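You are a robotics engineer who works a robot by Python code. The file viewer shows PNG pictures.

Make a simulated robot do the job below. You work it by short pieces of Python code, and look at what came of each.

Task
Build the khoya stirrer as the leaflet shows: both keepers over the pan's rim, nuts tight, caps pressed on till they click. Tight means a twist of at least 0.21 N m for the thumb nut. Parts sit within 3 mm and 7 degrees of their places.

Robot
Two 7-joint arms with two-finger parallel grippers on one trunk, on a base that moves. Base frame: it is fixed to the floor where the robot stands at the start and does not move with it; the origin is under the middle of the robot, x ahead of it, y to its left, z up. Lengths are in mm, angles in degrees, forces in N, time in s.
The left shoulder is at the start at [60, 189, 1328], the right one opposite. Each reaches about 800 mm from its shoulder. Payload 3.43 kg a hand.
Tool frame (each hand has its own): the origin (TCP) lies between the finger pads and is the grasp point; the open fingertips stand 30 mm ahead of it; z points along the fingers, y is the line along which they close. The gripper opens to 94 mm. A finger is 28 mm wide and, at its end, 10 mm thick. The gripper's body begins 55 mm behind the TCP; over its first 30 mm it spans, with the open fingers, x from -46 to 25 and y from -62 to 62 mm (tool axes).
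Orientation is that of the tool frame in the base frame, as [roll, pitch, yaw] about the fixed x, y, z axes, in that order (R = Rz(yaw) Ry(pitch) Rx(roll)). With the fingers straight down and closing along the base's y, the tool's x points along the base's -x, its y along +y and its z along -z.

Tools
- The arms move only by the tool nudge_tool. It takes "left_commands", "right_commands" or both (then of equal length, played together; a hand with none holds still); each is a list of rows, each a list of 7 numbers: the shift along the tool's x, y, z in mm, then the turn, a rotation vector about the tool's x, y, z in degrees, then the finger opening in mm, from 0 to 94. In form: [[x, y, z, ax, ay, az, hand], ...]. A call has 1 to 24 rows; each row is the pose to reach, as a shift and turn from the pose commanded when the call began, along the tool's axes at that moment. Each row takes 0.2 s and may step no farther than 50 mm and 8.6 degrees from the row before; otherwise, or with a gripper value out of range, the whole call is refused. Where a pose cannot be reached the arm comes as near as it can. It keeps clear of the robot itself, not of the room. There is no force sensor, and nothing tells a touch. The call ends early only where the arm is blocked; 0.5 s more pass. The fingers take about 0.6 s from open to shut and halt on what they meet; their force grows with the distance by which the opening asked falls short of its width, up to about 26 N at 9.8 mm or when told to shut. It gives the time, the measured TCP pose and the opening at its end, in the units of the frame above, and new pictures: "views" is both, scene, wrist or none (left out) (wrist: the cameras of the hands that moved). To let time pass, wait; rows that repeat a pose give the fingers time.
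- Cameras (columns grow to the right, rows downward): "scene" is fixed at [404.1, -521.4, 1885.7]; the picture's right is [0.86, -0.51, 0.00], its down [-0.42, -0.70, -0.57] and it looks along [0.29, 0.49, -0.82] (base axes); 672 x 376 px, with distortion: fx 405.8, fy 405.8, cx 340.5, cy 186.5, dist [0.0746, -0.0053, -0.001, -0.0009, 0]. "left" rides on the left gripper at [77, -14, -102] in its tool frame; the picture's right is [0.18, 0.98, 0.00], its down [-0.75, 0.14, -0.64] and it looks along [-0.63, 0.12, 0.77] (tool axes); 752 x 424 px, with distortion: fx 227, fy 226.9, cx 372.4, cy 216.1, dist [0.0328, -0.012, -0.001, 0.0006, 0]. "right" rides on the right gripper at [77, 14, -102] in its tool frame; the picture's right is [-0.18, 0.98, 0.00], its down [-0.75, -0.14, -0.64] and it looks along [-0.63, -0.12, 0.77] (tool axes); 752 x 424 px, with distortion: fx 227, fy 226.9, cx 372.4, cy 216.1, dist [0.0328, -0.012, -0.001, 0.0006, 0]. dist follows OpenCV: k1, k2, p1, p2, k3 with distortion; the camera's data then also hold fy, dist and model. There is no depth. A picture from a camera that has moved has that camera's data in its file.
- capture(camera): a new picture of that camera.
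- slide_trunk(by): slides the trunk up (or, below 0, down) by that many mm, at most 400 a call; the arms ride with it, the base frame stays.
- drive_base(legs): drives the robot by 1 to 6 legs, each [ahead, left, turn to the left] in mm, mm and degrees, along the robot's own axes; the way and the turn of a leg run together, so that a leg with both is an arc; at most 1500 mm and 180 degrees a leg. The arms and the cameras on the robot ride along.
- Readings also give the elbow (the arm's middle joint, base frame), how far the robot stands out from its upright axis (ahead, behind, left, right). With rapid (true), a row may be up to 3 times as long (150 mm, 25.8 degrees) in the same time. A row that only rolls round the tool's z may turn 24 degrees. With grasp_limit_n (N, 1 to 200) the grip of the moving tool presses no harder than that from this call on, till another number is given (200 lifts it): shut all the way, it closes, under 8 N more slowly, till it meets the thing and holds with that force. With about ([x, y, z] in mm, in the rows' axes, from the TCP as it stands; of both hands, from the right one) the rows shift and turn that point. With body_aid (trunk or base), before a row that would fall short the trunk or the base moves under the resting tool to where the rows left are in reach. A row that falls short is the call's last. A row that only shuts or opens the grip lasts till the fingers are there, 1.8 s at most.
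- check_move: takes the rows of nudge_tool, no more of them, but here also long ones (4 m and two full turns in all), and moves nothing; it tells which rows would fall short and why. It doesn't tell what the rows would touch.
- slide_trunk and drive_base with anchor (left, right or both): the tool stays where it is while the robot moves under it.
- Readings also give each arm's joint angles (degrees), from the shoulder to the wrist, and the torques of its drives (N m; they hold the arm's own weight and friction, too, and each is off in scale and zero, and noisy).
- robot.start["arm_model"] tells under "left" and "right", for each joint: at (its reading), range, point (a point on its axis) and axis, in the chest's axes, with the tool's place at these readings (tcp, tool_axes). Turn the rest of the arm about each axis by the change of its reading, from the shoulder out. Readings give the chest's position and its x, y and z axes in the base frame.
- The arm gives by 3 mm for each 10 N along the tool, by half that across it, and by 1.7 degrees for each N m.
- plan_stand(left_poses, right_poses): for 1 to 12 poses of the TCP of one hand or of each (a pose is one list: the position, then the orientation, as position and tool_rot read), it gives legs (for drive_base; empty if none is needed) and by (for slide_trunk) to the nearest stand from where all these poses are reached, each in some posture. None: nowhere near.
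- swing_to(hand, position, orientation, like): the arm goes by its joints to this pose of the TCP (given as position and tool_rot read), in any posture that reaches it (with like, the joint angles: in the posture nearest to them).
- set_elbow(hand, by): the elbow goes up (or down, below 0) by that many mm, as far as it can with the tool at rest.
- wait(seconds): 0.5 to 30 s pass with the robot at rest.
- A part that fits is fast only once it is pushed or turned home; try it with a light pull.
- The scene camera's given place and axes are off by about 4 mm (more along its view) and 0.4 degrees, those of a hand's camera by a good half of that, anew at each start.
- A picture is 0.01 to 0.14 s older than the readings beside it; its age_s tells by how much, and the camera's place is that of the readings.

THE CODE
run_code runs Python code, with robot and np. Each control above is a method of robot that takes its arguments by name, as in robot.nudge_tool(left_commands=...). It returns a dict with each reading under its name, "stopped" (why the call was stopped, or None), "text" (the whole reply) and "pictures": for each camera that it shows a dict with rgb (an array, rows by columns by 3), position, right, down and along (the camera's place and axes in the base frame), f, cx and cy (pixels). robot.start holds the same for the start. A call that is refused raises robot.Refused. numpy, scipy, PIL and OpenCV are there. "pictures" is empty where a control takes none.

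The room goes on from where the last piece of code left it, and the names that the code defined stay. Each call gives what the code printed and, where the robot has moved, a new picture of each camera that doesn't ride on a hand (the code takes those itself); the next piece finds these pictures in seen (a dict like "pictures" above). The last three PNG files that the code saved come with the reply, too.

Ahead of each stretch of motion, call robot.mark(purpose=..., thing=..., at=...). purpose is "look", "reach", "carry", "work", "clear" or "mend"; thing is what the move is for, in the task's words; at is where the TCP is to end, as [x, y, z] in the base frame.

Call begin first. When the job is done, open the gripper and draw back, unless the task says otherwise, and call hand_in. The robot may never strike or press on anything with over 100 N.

Request:
begin()

```text
The code runs in /workdir/runs/start0.
time: 0.0
left_position: [338.5, 88.3, 1214.8]
left_tool_rot: [-180.0, -0.2, 180.0]
left_grip_width: 94.0
left_joint angles: [-19.8, 10.4, 8.7, 126.3, 0.0, 34.6, 19.8]
left_joint torques: [0.02, -8.23, -7.39, -2.73, 0.03, -0.06, -0.15]
left_elbow: [167.5, 148.2, 1623.2]
right_position: [312.6, -160.7, 1213.2]
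right_tool_rot: [180.0, 0.0, 179.8]
right_grip_width: 94.0
right_joint angles: [-6.5, 1.1, 14.2, 132.6, 0.0, 32.1, 6.4]
right_joint torques: [-0.22, -5.86, -5.9, -3.15, 0.03, 0.04, 0.03]
right_elbow: [136.6, -181.1, 1629.5]
trunk travel left (down, up): [-900.0, 90.0]
robot x, y, heading: [-4.5, -3.3, -0.2]
stands out: [391.0, 230.0, 272.0, 262.0]
chest position: [1.9, 0.0, 1327.6]
chest axes: [[1.0, 0.0, -0.0009], [0.0, 1.0, 0.0002], [0.0009, -0.0002, 1.0]]
at 0 s; pictures: scene
```

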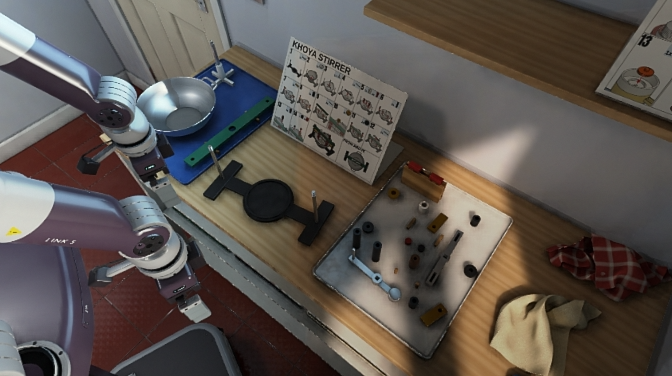

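```python
import numpy as np, cv2, json
from PIL import Image
print(robot.start.keys())
print(robot.start['text'])
print(robot.start['arm_model'])
P={}
for c in ['scene','left','right']:
    r=robot.capture(camera=c)
    p=r['pictures'][c]; P[c]=p
    print({k:v for k,v in p.items() if k!='rgb'})
    Image.fromarray(p['rgb']).resize((p['rgb'].shape[1]*2,p['rgb'].shape[0]*2),Image.LANCZOS).save(f'{c}0.png')
```

```text
dict_keys(['stopped', 'text', 'time', 'left_position', 'left_tool_rot', 'left_grip_width', 'left_joint angles', 'left_joint torques', 'left_elbow', 'right_position', 'right_tool_rot', 'right_grip_width', 'right_joint angles', 'right_joint torques', 'right_elbow', 'trunk travel left (down, up)', 'robot x, y, heading', 'stands out', 'chest position', 'chest axes', 'pictures', 'arm_model'])
time: 0.0
left_position: [338.5, 88.3, 1214.8]
left_tool_rot: [-180.0, -0.2, 180.0]
left_grip_width: 94.0
left_joint angles: [-19.8, 10.4, 8.7, 126.3, 0.0, 34.6, 19.8]
left_joint torques: [0.02, -8.23, -7.39, -2.73, 0.03, -0.06, -0.15]
left_elbow: [167.5, 148.2, 1623.2]
right_position: [312.6, -160.7, 1213.2]
right_tool_rot: [180.0, 0.0, 179.8]
right_grip_width: 94.0
right_joint angles: [-6.5, 1.1, 14.2, 132.6, 0.0, 32.1, 6.4]
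right_joint torques: [-0.22, -5.86, -5.9, -3.15, 0.03, 0.04, 0.03]
right_elbow: [136.6, -181.1, 1629.5]
trunk travel left (down, up): [-900.0, 90.0]
robot x, y, heading: [-4.5, -3.3, -0.2]
stands out: [391.0, 230.0, 272.0, 262.0]
chest position: [1.9, 0.0, 1327.6]
chest axes: [[1.0, 0.0, -0.0009], [0.0, 1.0, 0.0002], [0.0009, -0.0002, 1.0]]
{'left': {'at': [-19.84, 10.42, 8.73, 126.31, 0.0, 34.55, 19.85], 'range': [[-129.0, 129.0], [-18.0, 155.0], [-26.0, 95.0], [2.0, 147.0], [-164.0, 164.0], [-115.0, 55.0], [-172.0, 172.0]], 'point': [[58.9, 189.1, -99.6], [58.9, 189.1, 0.4], [85.7, 179.4, 156.6], [165.4, 150.6, 295.3], [238.5, 124.2, 243.7], [336.7, 88.8, 92.3], [336.8, 88.8, 22.3]], 'axis': [[-0.0009, 0.0002, 1.0], [0.3395, 0.9406, 0.0001], [0.3395, 0.9406, 0.0001], [0.3395, 0.9406, 0.0001], [-0.5341, 0.1927, 0.8231], [0.3395, 0.9406, 0.0001], [-0.0008, 0.0001, 1.0]], 'slides': [False, False, False, False, False, False, False], 'tcp': [336.9, 88.8, -112.7], 'tool_axes': [[-1.0, 0.0, -0.0008], [0.0, 1.0, -0.0001], [0.0008, -0.0001, -1.0]]}, 'right': {'at': [-6.45, 1.12, 14.2, 132.58, 0.0, 32.1, 6.44], 'range': [[-129.0, 129.0], [-18.0, 155.0], [-26.0, 95.0], [2.0, 147.0], [-164.0, 164.0], [-115.0, 55.0], [-172.0, 172.0]], 'point': [[58.9, -188.6, -99.5], [58.9, -188.6, 0.5], [61.8, -188.2, 159.2], [136.6, -179.7, 303.2], [211.5, -171.2, 248.4], [308.8, -160.3, 92.7], [308.8, -160.3, 22.7]], 'axis': [[0.0009, -0.0002, -1.0], [-0.1124, 0.9937, -0.0003], [-0.1124, 0.9937, -0.0003], [-0.1124, 0.9937, -0.0003], [0.5288, 0.0596, -0.8467], [-0.1124, 0.9937, -0.0003], [0.0009, -0.0002, -1.0]], 'slides': [False, False, False, False, False, False, False], 'tcp': [309.0, -160.3, -112.3], 'tool_axes': [[-1.0, -0.0002, -0.0009], [-0.0001, 1.0, -0.0002], [0.0009, -0.0002, -1.0]]}}
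{'position': array([ 404.1, -521.4, 1885.7]), 'right': array([ 0.8602, -0.51  ,  0.    ]), 'down': array([-0.4175, -0.704 , -0.5745]), 'along': array([ 0.293 ,  0.4942, -0.8185]), 'f': 405.8, 'cx': 340.5, 'cy': 186.5, 'fy': 405.8, 'dist': array([ 0.0746, -0.0053, -0.001 , -0.0009,  0.    ]), 'model': 'radial', 'age_s': 0.129}
{'position': array([ 261.1,   73.9, 1316.6]), 'right': array([-0.1826,  0.9832,  0.0013]), 'down': array([0.7546, 0.1393, 0.6413]), 'along': array([ 0.6303,  0.1181, -0.7672]), 'f': 227.0, 'cx': 372.4, 'cy': 216.1, 'fy': 226.9, 'dist': array([ 0.0328, -0.012 , -0.001 ,  0.0006,  0.    ]), 'model': 'radial', 'age_s': 0.107}
{'position': array([ 234.6, -145.8, 1315.2]), 'right': array([0.185 , 0.9827, 0.    ]), 'down': array([ 0.7539, -0.142 ,  0.6415]), 'along': array([ 0.6305, -0.1187, -0.7671]), 'f': 227.0, 'cx': 372.4, 'cy': 216.1, 'fy': 226.9, 'dist': array([ 0.0328, -0.012 , -0.001 ,  0.0006,  0.    ]), 'model': 'radial', 'age_s': 0.119}
at 0 s; pictures: scene0.png, left0.png, right0.png
```

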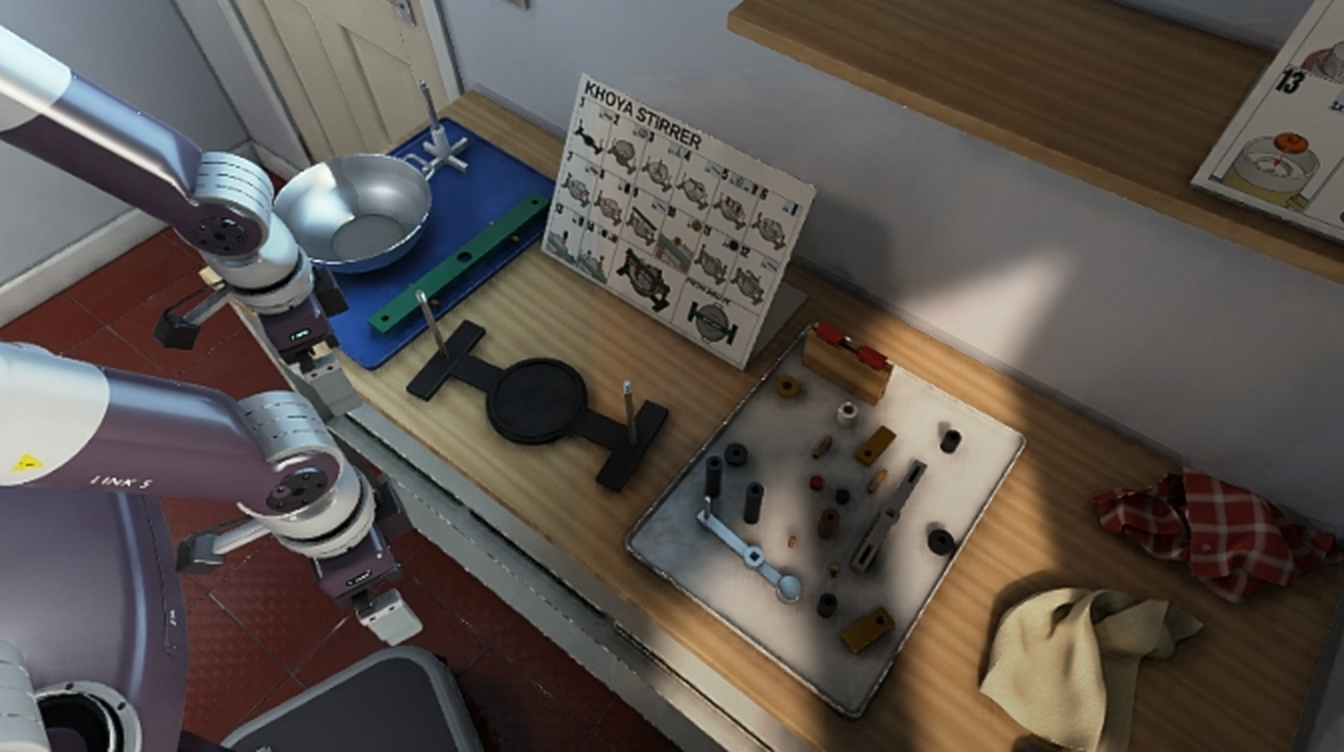

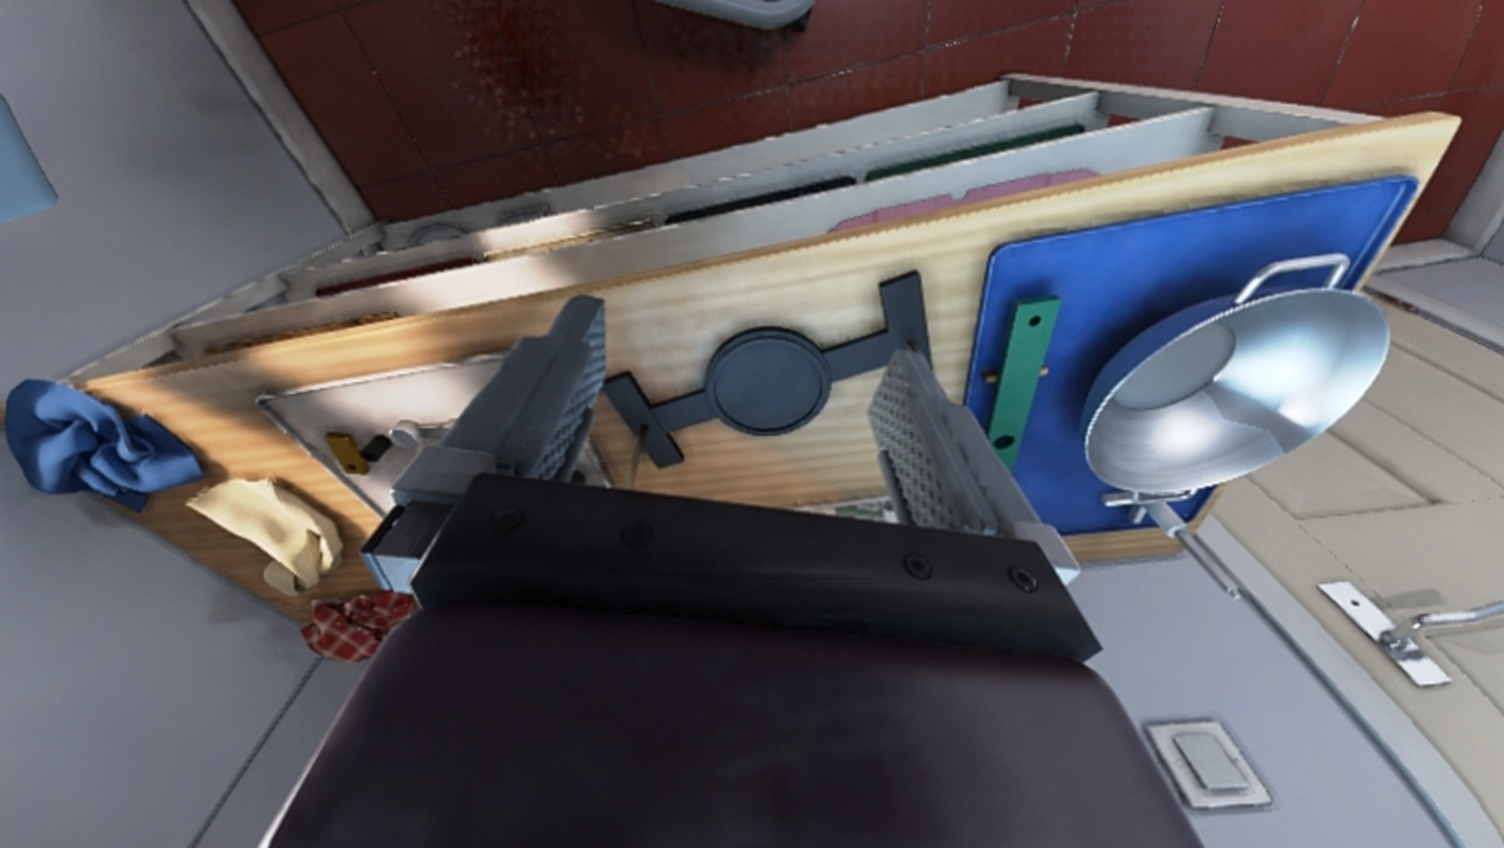

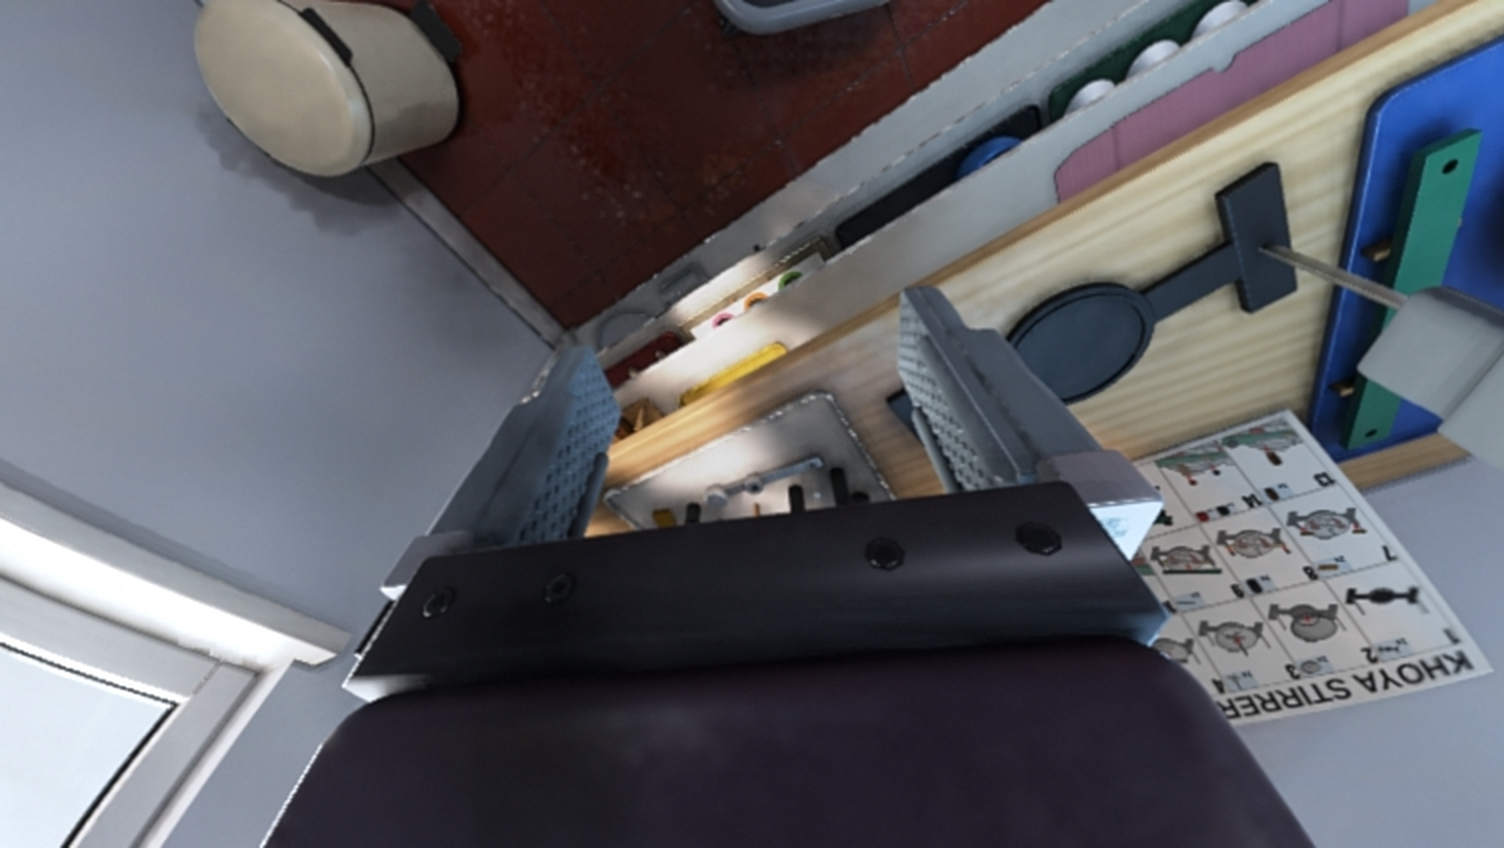

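```python
from scipy.spatial.transform import Rotation as Rot
def K(p): return np.array([[p['f'],0,p['cx']],[0,p['fy'],p['cy']],[0,0,1.]])
def RC(p):
    M=np.stack([p['right'],p['down'],p['along']],1).astype(float)
    U,_,V=np.linalg.svd(M); return U@V
def ray(p,uv):
    n=cv2.undistortPointsIter(np.array(uv,float).reshape(-1,1,2),K(p),np.array(p['dist'],float),None,None,(3,50,1e-9)).reshape(-1,2)
    d=np.c_[n,np.ones(len(n))]@RC(p).T
    return d/np.linalg.norm(d,axis=1,keepdims=True)
def hit(p,uv,z):
    d=ray(p,uv); o=np.array(p['position'],float)
    r=o+d*((z-o[2])/d[:,2])[:,None]
    return r[0] if len(r)==1 else r
def proj(p,X):
    X=np.array(X,float).reshape(-1,3); c=(X-p['position'])@RC(p)
    uv=cv2.projectPoints(c,np.zeros(3),np.zeros(3),K(p),np.array(p['dist'],float))[0].reshape(-1,2)
    return uv[0] if len(uv)==1 else uv
def tri(obs):
    A=np.zeros((3,3));b=np.zeros(3)
    for p,uv in obs:
        d=ray(p,uv)[0];M=np.eye(3)-np.outer(d,d);A+=M;b+=M@p['position']
    X=np.linalg.solve(A,b)
    return X,[np.round(proj(p,X)-uv,1) for p,uv in obs]
def crop(p,x0,y0,x1,y1,s,name,gain=1.0,grid=10,gamma=1.0,pts=None,rot=False):
    im=p['rgb'][y0:y1,x0:x1].astype(np.float32)/255
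    im=np.clip(im*gain,0,1)**gamma*255
    im=cv2.resize(im,None,fx=s,fy=s,interpolation=cv2.INTER_CUBIC).clip(0,255).astype(np.uint8).copy()
    if grid:
        for x in range((x0+grid-1)//grid*grid,x1,grid):
            X=int((x-x0+.5)*s);cv2.line(im,(X,0),(X,6),(255,255,0),1);cv2.putText(im,str(x),(X-10,17),0,.35,(255,255,0),1)
        for y in range((y0+grid-1)//grid*grid,y1,grid):
            Y=int((y-y0+.5)*s);cv2.line(im,(0,Y),(6,Y),(255,255,0),1);cv2.putText(im,str(y),(8,Y+4),0,.35,(255,255,0),1)
    if pts is not None:
        for q in np.array(pts).reshape(-1,2):
            cv2.circle(im,(int((q[0]-x0+.5)*s),int((q[1]-y0+.5)*s)),1,(255,0,255),-1)
    if rot: im=im[::-1,::-1]
    Image.fromarray(im).save(name); return im
np.set_printoptions(precision=2,suppress=True,linewidth=160)
S0=P['scene']
crop(S0,260,30,420,190,7,'a.png',gamma=.7)
crop(S0,305,150,520,365,5,'b.png',gamma=.6)
crop(S0,125,30,345,255,5,'c.png',gamma=.7)
```

```text
at 0 s; pictures: a.png, b.png, c.png
```

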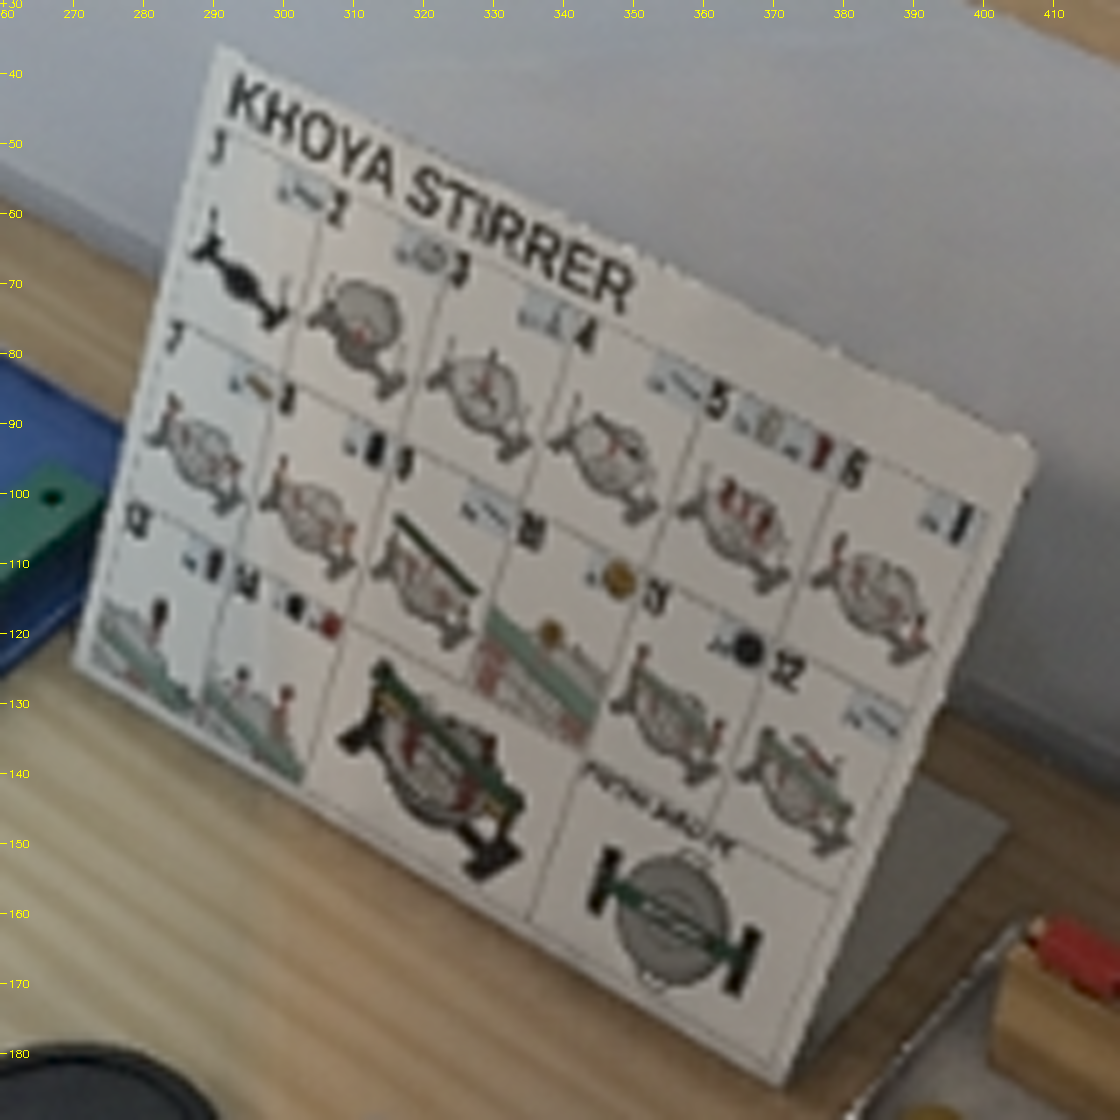

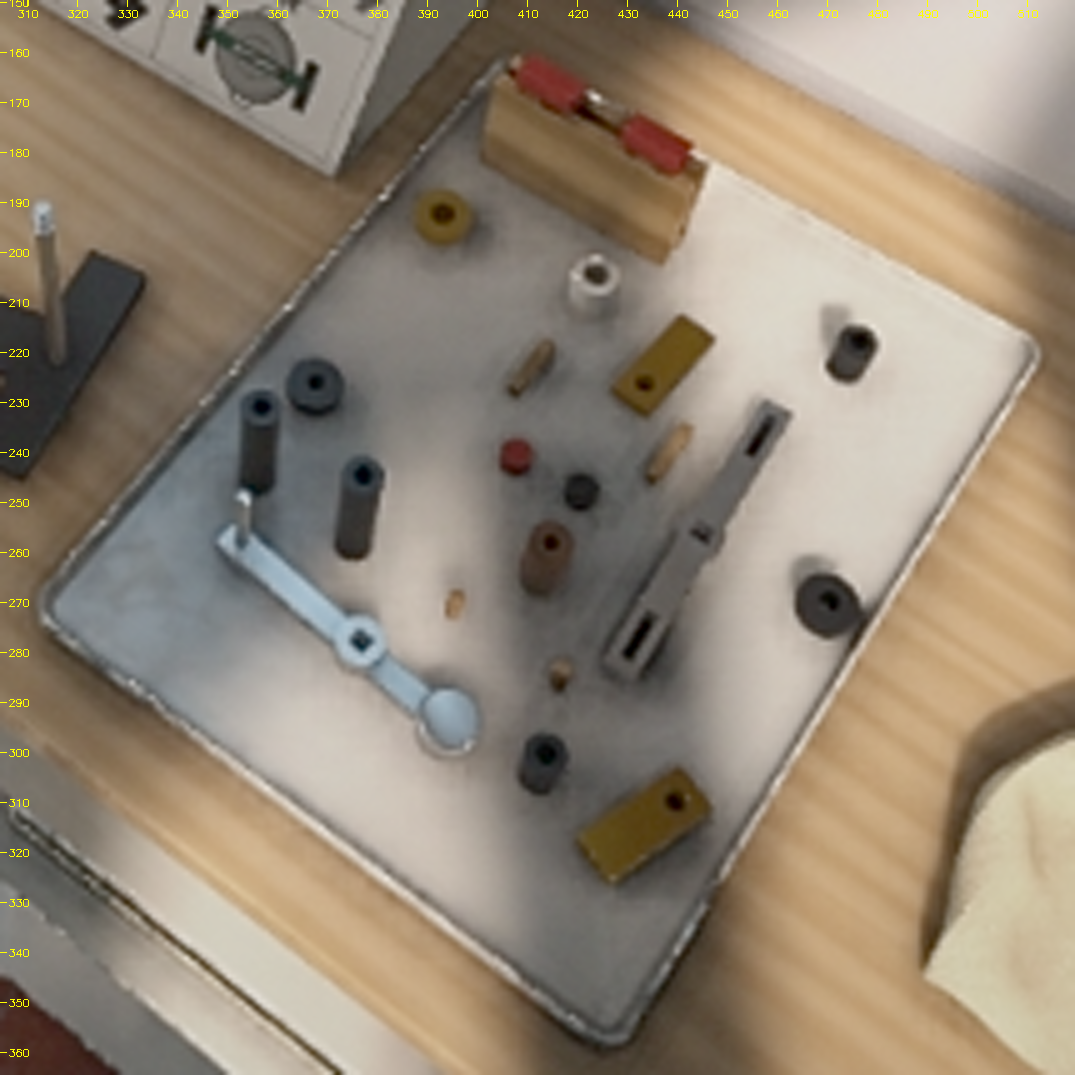

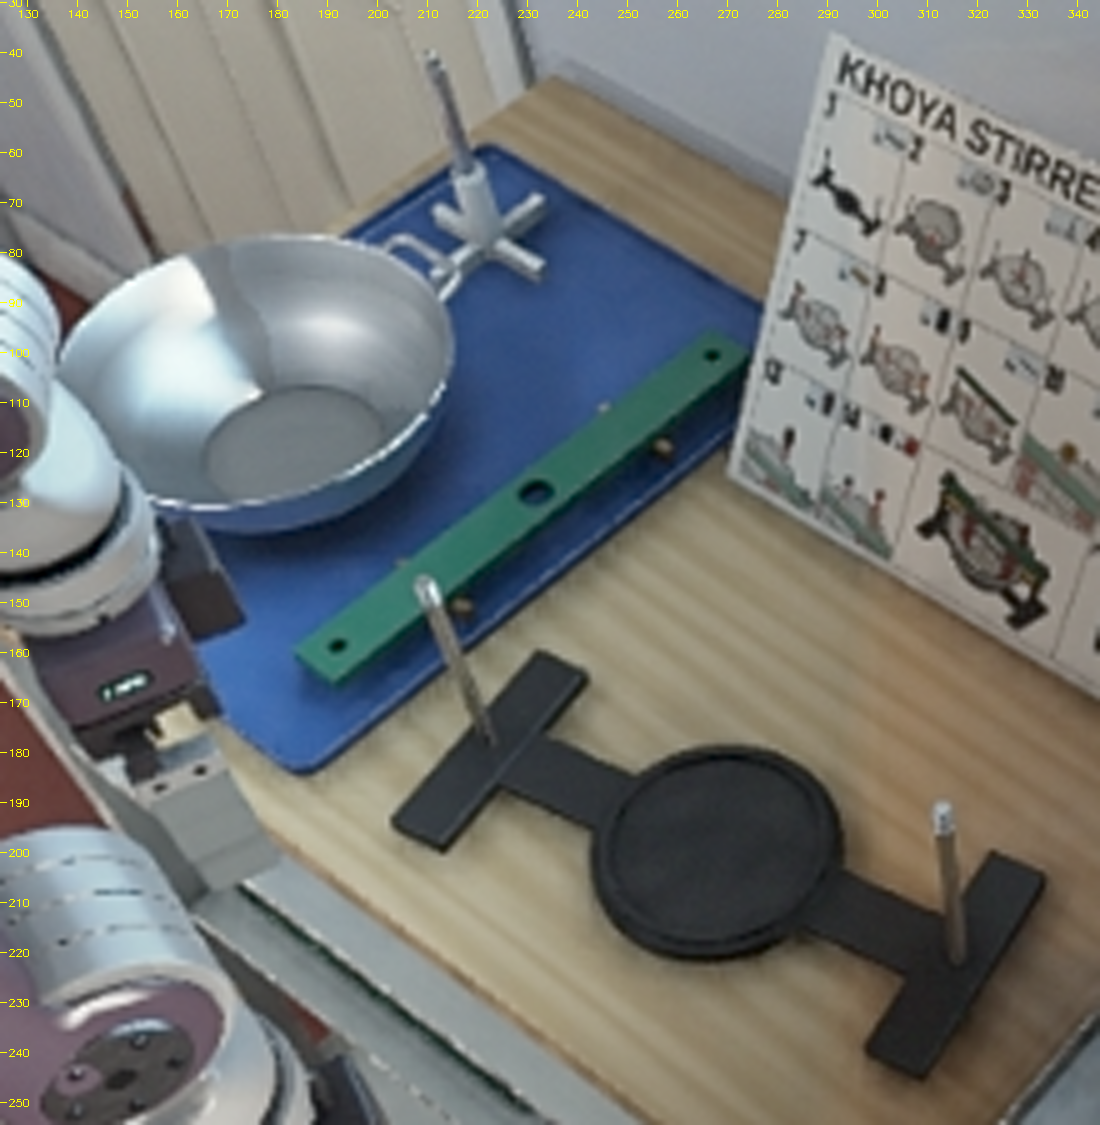

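```python
L0=P['left'];R0=P['right']
crop(L0,280,110,560,270,5,'a.png',gamma=.7)
crop(R0,480,50,752,370,4,'b.png',gamma=.7)
crop(L0,520,40,752,320,4,'c.png',gamma=.7)
```

```text
at 0 s; pictures: a.png, b.png, c.png
```

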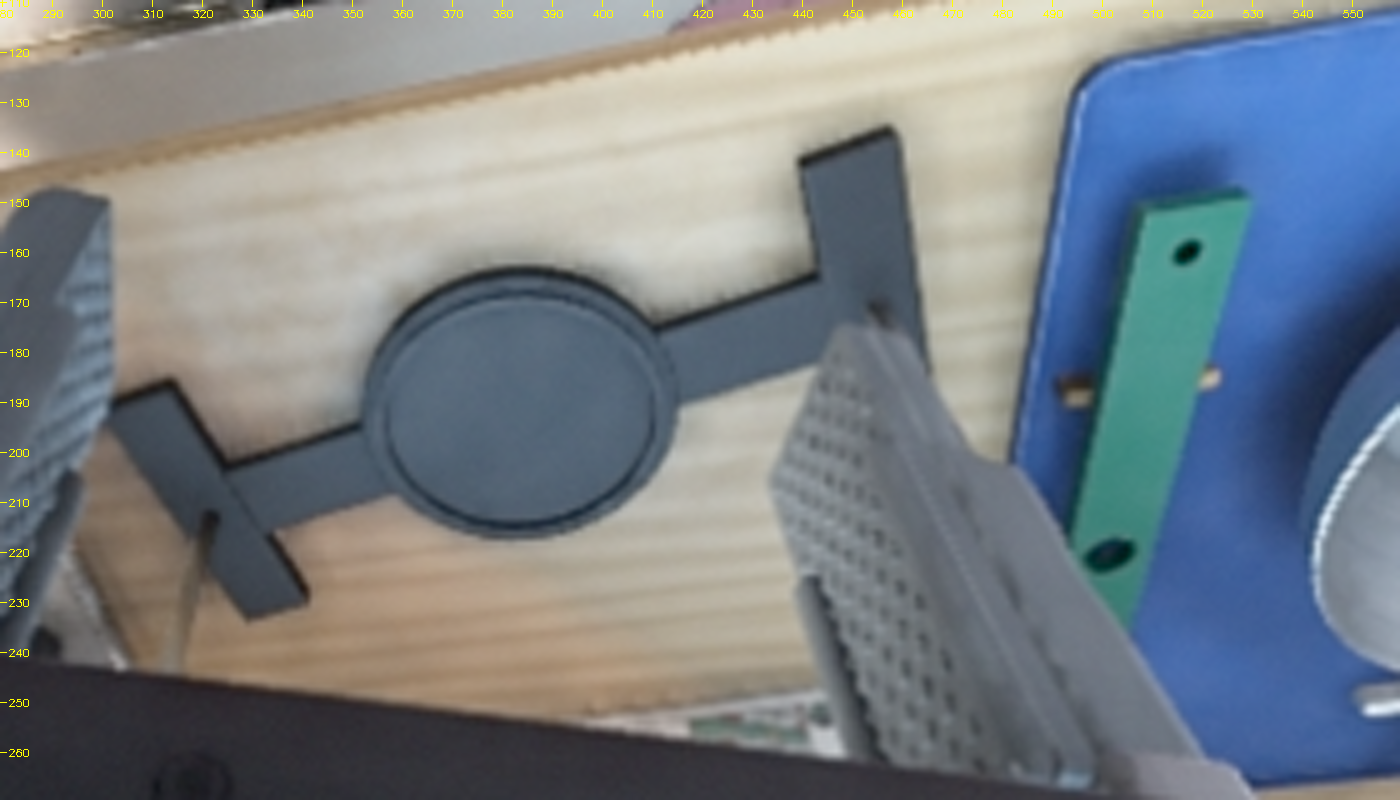

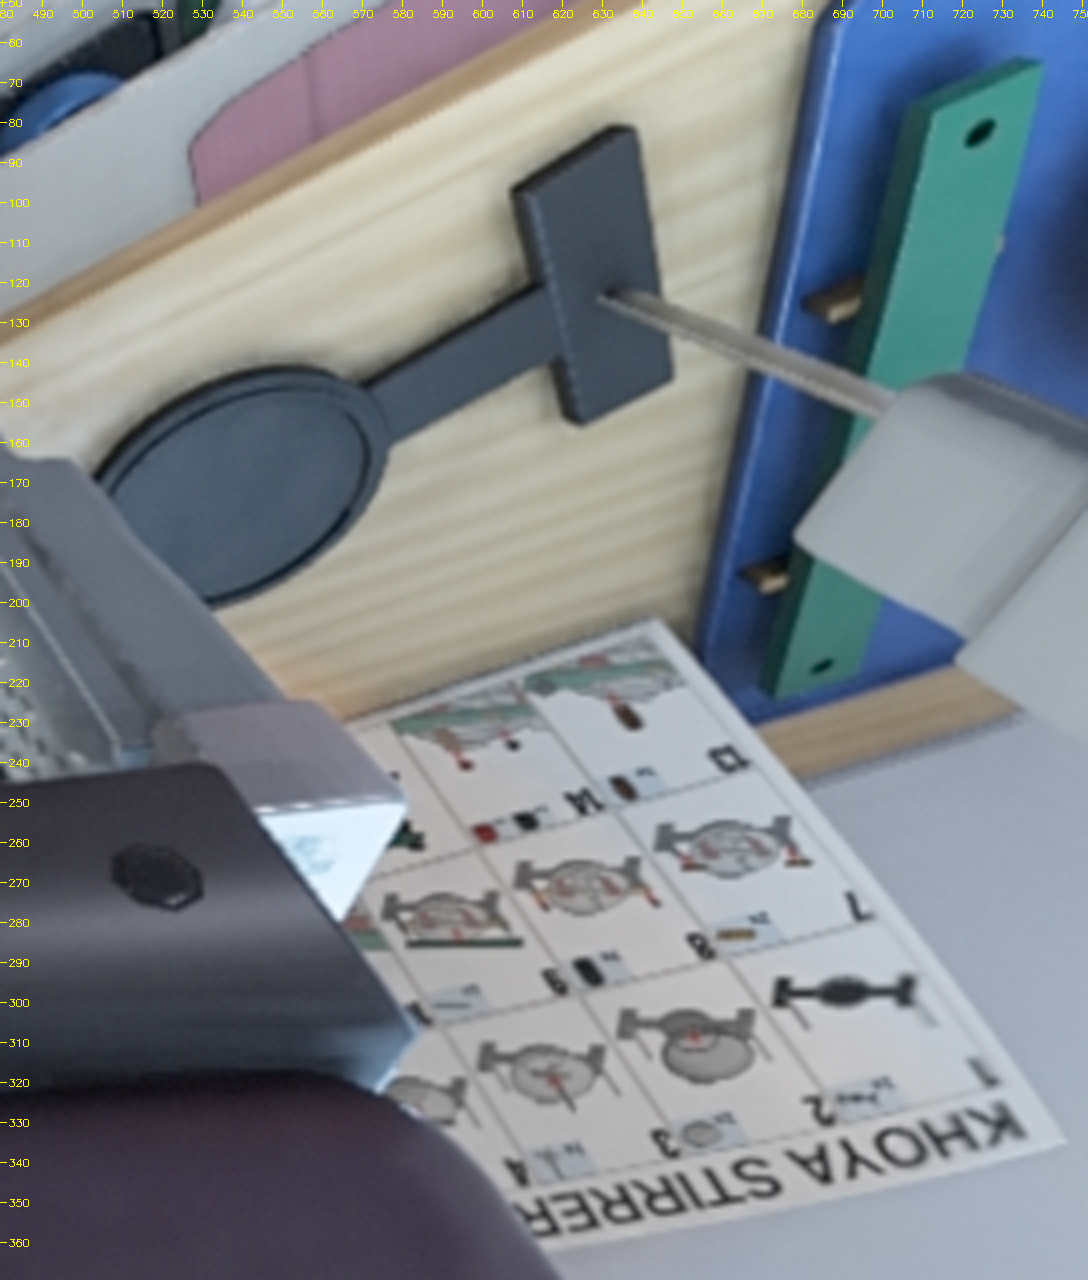

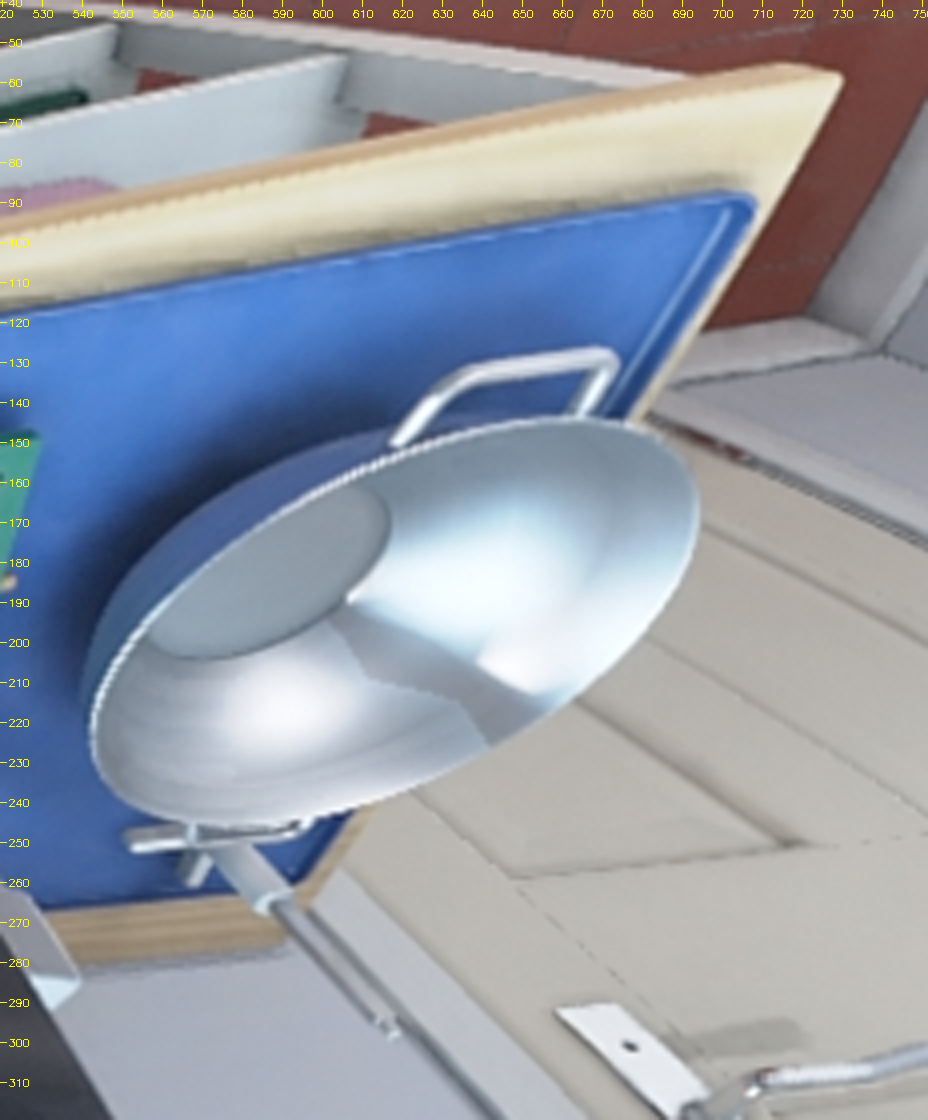

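```python
print('left rod foot',tri([(S0,(222.8,177.5)),(L0,(455,171)),(R0,(631,123.5))]))
print('right rod foot',tri([(S0,(316,221.5)),(L0,(321.5,213))]))
print('bridge near hole',tri([(S0,(192,158.7)),(L0,(517,160)),(R0,(724.5,82.5))]))
print('bridge mid hole',tri([(S0,(231.5,128)),(L0,(501.5,220.5))]))
print('bridge far hole',tri([(S0,(266.8,100.5)),(R0,(685,216))]))
print('leaflet BL',tri([(S0,(270,124.5)),(R0,(643,204))]))
print('leaflet TL',tri([(S0,(291,36)),(R0,(746,335))]))
print('shaft top',tri([(S0,(211,41)),(L0,(618,297))]))
print('foot corner',tri([(S0,(203,193.5)),(L0,(458.5,137)),(R0,(638,82.5))]))
```

```text
left rod foot (array([469.64, 300.38, 871.74]), [array([-0.4,  1.4]), array([1.6, 1. ]), array([-1. ,  1.2])])
right rod foot (array([640.5 ,  16.46, 874.97]), [array([-0.3,  1.1]), array([0.6, 1.1])])
bridge near hole (array([414.18, 402.02, 891.39]), [array([-0.5,  1. ]), array([2.1, 0.4]), array([-2.5,  2.1])])
bridge mid hole (array([569.87, 460.12, 890.88]), [array([0.4, 1.2]), array([1.5, 1.1])])
bridge far hole (array([727.63, 529.63, 886.41]), [array([0.2, 0.2]), array([ 0.5, -0. ])])
leaflet BL (array([696.25, 445.67, 858.33]), [array([0.3, 0.3]), array([ 0.8, -0. ])])
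leaflet TL (array([ 832.22,  495.94, 1125.38]), [array([-0., -0.]), array([-0., -0.])])
shaft top (array([ 643.63,  736.42, 1022.53]), [array([0.8, 0.8]), array([2.2, 0.7])])
foot corner (array([396.95, 274.51, 873.53]), [array([-0.9,  1.1]), array([1.5, 0.7]), array([-2.1,  2.2])])
at 0 s; pictures: none, as the robot has not moved
```

```python
def ortho(p,x0,x1,y0,y1,z,s,name=None,gamma=.7,grid=50,ang=0,org=(0,0),gain=1):
    # up = +x, left = +y (of a frame turned by ang about org)
    xs=np.arange(x1,x0,-1/s); ys=np.arange(y1,y0,-1/s)
    Y,X=np.meshgrid(ys,xs); c,sn=np.cos(np.radians(ang)),np.sin(np.radians(ang))
    W=np.stack([org[0]+c*X-sn*Y,org[1]+sn*X+c*Y,np.full_like(X,z)],-1).reshape(-1,3)
    cc=(W-p['position'])@RC(p)
    x=cc[:,0]/cc[:,2];y=cc[:,1]/cc[:,2];r2=x*x+y*y;k1,k2,p1,p2,k3=p['dist']
    f=1+k1*r2+k2*r2*r2
    u=p['f']*(x*f+2*p1*x*y+p2*(r2+2*x*x))+p['cx'];v=p['fy']*(y*f+p1*(r2+2*y*y)+2*p2*x*y)+p['cy']
    bad=(cc[:,2]<=0)|(r2>4.5);u[bad]=-10;v[bad]=-10
    im=cv2.remap(p['rgb'],u.reshape(X.shape).astype(np.float32),v.reshape(X.shape).astype(np.float32),cv2.INTER_CUBIC)
    im=(np.clip(im/255.*gain,0,1)**gamma*255).astype(np.uint8).copy()
    if grid:
        for gx in np.arange(np.ceil(x0/grid)*grid,x1,grid):
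            r=int(round((x1-gx)*s));cv2.line(im,(0,r),(8,r),(255,255,0),1);cv2.putText(im,f'{gx:.0f}',(10,r+4),0,.38,(255,255,0),1)
            for gy in np.arange(np.ceil(y0/grid)*grid,y1,grid):
                cv2.circle(im,(int(round((y1-gy)*s)),r),1,(255,0,255),-1)
        for gy in np.arange(np.ceil(y0/grid)*grid,y1,grid):
            r=int(round((y1-gy)*s));cv2.line(im,(r,0),(r,8),(255,255,0),1);cv2.putText(im,f'{gy:.0f}',(r-12,20),0,.38,(255,255,0),1)
    if name: Image.fromarray(im).save(name)
    return im
ortho(S0,-200,1250,-700,1000,860,.8,'a.png',grid=100)
for n,uv in dict(BL=(270,124.5),BR=(371,185)).items(): print(n,hit(S0,uv,860))
print(hit(S0,[(180,205),(252,254),(400,357)],860), hit(L0,[(730,60),(300,140),(45,193)],860))
```

```text
BL [695.54 445.75 860.  ]
BR [855.36  54.61 860.  ]
[[ 328.89  282.23  860.  ]
 [ 446.11   26.79  860.  ]
 [ 641.31 -397.    860.  ]] [[ 193.66  670.79  860.  ]
 [ 464.44  -37.74  860.  ]
 [ 708.7  -635.56  860.  ]]
at 0 s; pictures: a.png
```

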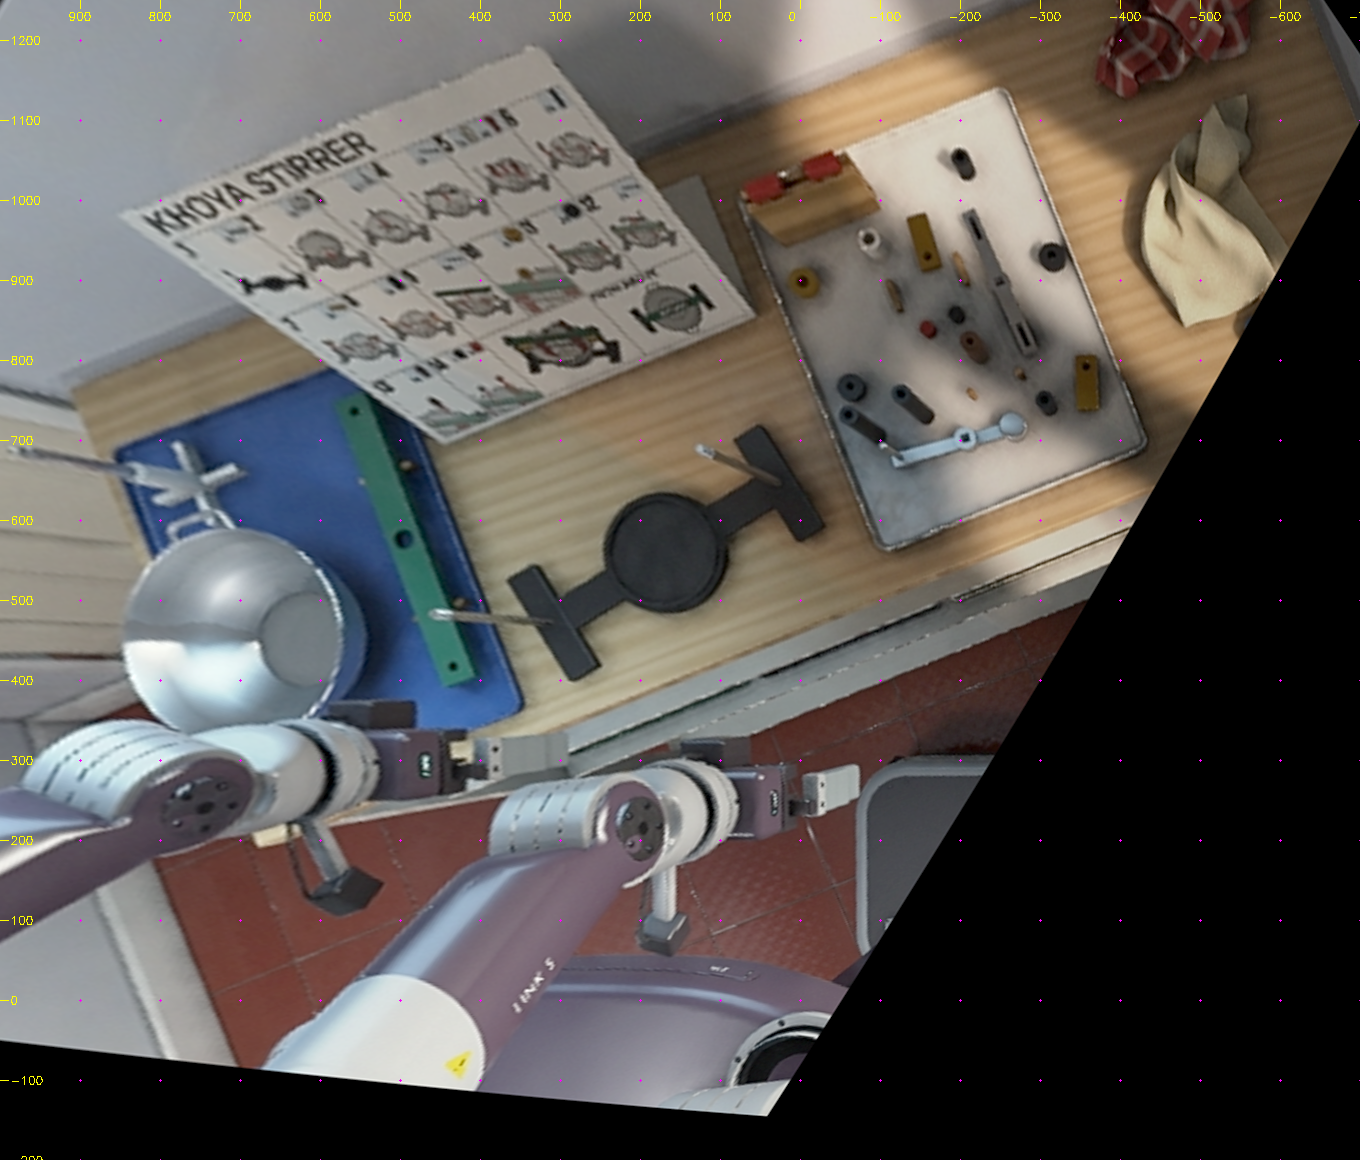

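```python
import time
TA=21.5
def Rz(a): return Rot.from_euler('z',a,degrees=True).as_matrix()
def Ry(a): return Rot.from_euler('y',a,degrees=True).as_matrix()
def Rx(a): return Rot.from_euler('x',a,degrees=True).as_matrix()
def W(u,v,z): return Rz(TA)@np.array([u,v,z],float)
def T(X): return np.array(X,float)@Rz(TA)
AM=robot.start['arm_model']
def fk(h,q,allpts=False):
    m=AM[h];R=np.eye(3);t=np.zeros(3);pts=[];axs=[]
    for i in range(7):
        a=np.array(m['axis'][i]);a=a/np.linalg.norm(a);p=np.array(m['point'][i])
        pts.append(R@p+t);axs.append(R@a)
        Ri=Rot.from_rotvec(a*np.radians(q[i]-m['at'][i])).as_matrix()
        t=R@(p-Ri@p)+t;R=R@Ri
    X=R@np.array(m['tcp'])+t;RR=R@np.array(m['tool_axes']).T
    return (X,RR,np.array(pts),np.array(axs)) if allpts else (X,RR)
crop(L0,20,0,752,220,2,'a.png',gamma=.6,grid=20)
crop(R0,260,0,752,260,3,'b.png',gamma=.6,grid=20)
crop(S0,80,170,420,376,4,'c.png',gamma=.55,grid=20)
```

```text
at 0 s; pictures: a.png, b.png, c.png
```

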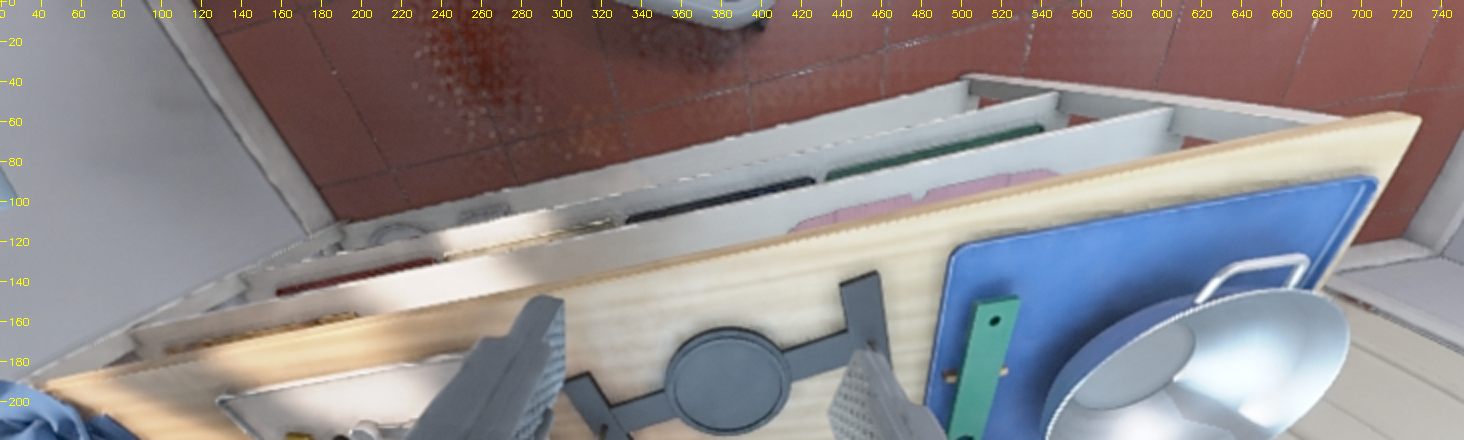

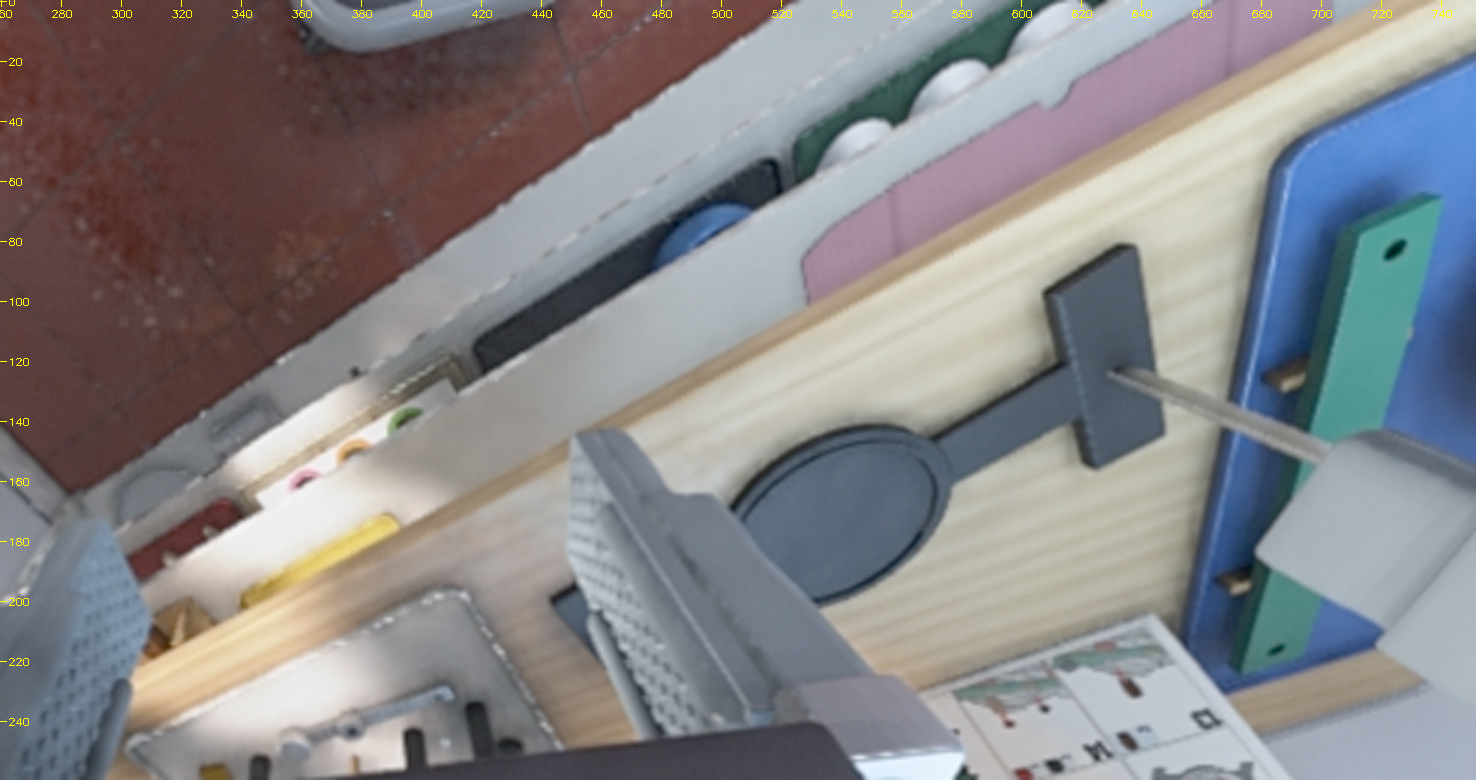

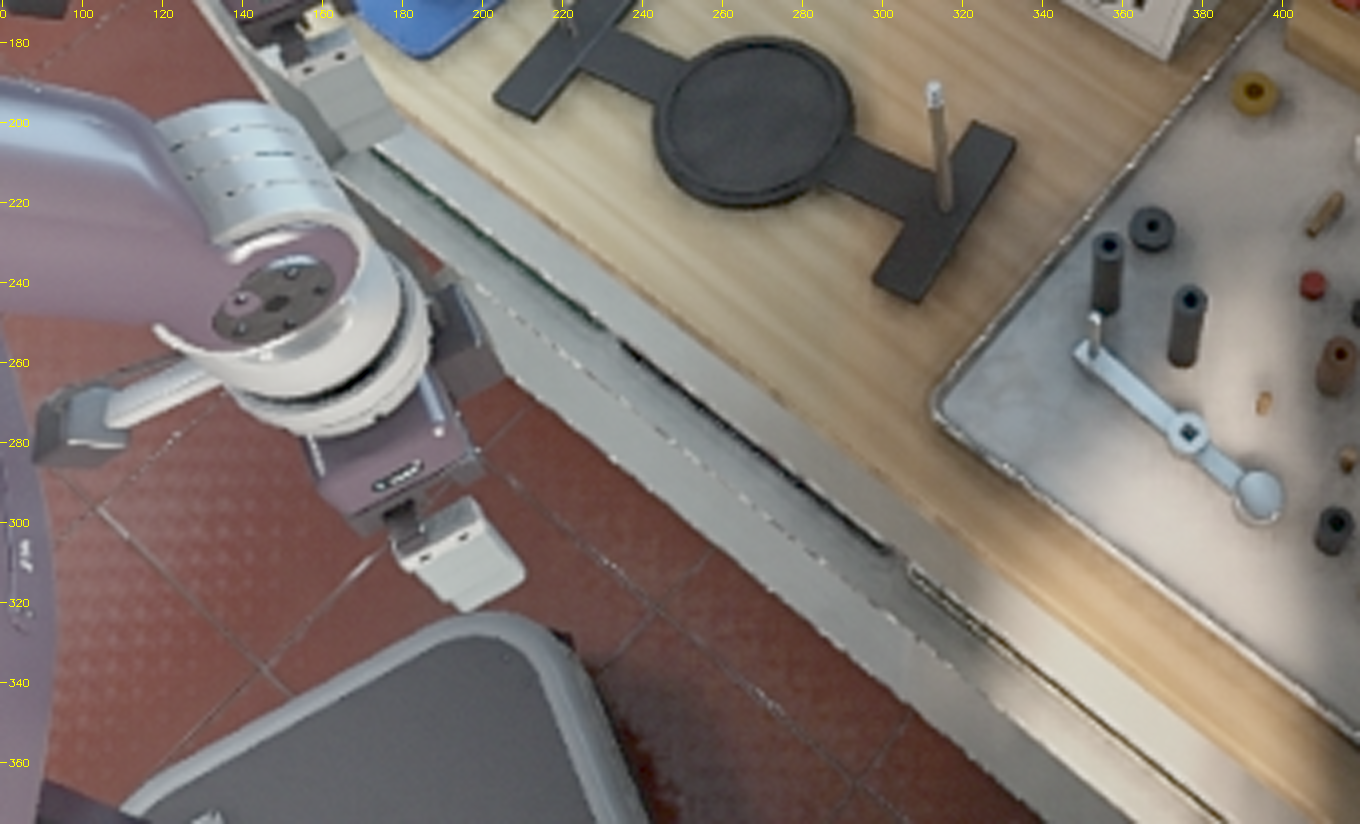

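```python
def plane(p,a,b):
    d=ray(p,[a,b]);n=np.cross(d[0],d[1]);n/=np.linalg.norm(n);return n,n@p['position']
def linept(pls,y):
    A=np.array([p[0] for p in pls]+[[0,1,0]]);b=np.array([p[1] for p in pls]+[y]);return np.linalg.lstsq(A,b,rcond=None)[0]
sh=[plane(S0,(208,266),(338,374)),plane(L0,(200,108),(500,41)),plane(R0,(285,163),(525,2))]
for y in(-200,200): print('bottom shelf',linept(sh,y),T(linept(sh,y)))
tb=[plane(S0,(190,211),(400,364)),plane(L0,(60,190),(700,61)),plane(R0,(400,182),(700,13))]
for y in(-200,200): print('top',linept(tb,y),T(linept(tb,y)))
for z in (100,150,200,250,300):
    print(z,hit(S0,[(226,337),(241,372),(180,324),(112,369)],z).round().tolist(),hit(R0,[(382,17),(440,2),(358,2)],z).round().tolist(),hit(L0,[(385,14),(330,0),(408,0)],z).round().tolist())
```

```text
bottom shelf [ 566.38 -199.86  -45.27] [ 453.72 -393.53  -45.27]
bottom shelf [399.14 200.08  16.29] [444.7   39.88  16.29]
top [ 531.2  -199.86  884.3 ] [ 420.99 -380.64  884.3 ]
top [368.65 199.88 867.06] [416.26  50.86 867.06]
100 [[233.0, 136.0, 100.0], [236.0, -23.0, 100.0], [87.0, 288.0, 100.0], [-191.0, 256.0, 100.0]] [[225.0, -106.0, 100.0], [225.0, 121.0, 100.0], [166.0, -190.0, 100.0]] [[226.0, 119.0, 100.0], [226.0, -97.0, 100.0], [172.0, 198.0, 100.0]]
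150 [[238.0, 117.0, 150.0], [241.0, -37.0, 150.0], [95.0, 266.0, 150.0], [-175.0, 234.0, 150.0]] [[226.0, -107.0, 150.0], [225.0, 110.0, 150.0], [168.0, -188.0, 150.0]] [[228.0, 118.0, 150.0], [228.0, -90.0, 150.0], [175.0, 193.0, 150.0]]
200 [[243.0, 99.0, 200.0], [245.0, -51.0, 200.0], [104.0, 243.0, 200.0], [-158.0, 213.0, 200.0]] [[226.0, -109.0, 200.0], [226.0, 99.0, 200.0], [171.0, -186.0, 200.0]] [[229.0, 116.0, 200.0], [229.0, -83.0, 200.0], [179.0, 187.0, 200.0]]
250 [[247.0, 81.0, 250.0], [250.0, -64.0, 250.0], [113.0, 220.0, 250.0], [-141.0, 191.0, 250.0]] [[226.0, -110.0, 250.0], [226.0, 88.0, 250.0], [174.0, -184.0, 250.0]] [[231.0, 114.0, 250.0], [231.0, -76.0, 250.0], [183.0, 182.0, 250.0]]
300 [[252.0, 62.0, 300.0], [255.0, -78.0, 300.0], [122.0, 198.0, 300.0], [-125.0, 169.0, 300.0]] [[227.0, -112.0, 300.0], [227.0, 77.0, 300.0], [177.0, -183.0, 300.0]] [[232.0, 112.0, 300.0], [232.0, -69.0, 300.0], [186.0, 177.0, 300.0]]
at 0 s; pictures: none, as the robot has not moved
```

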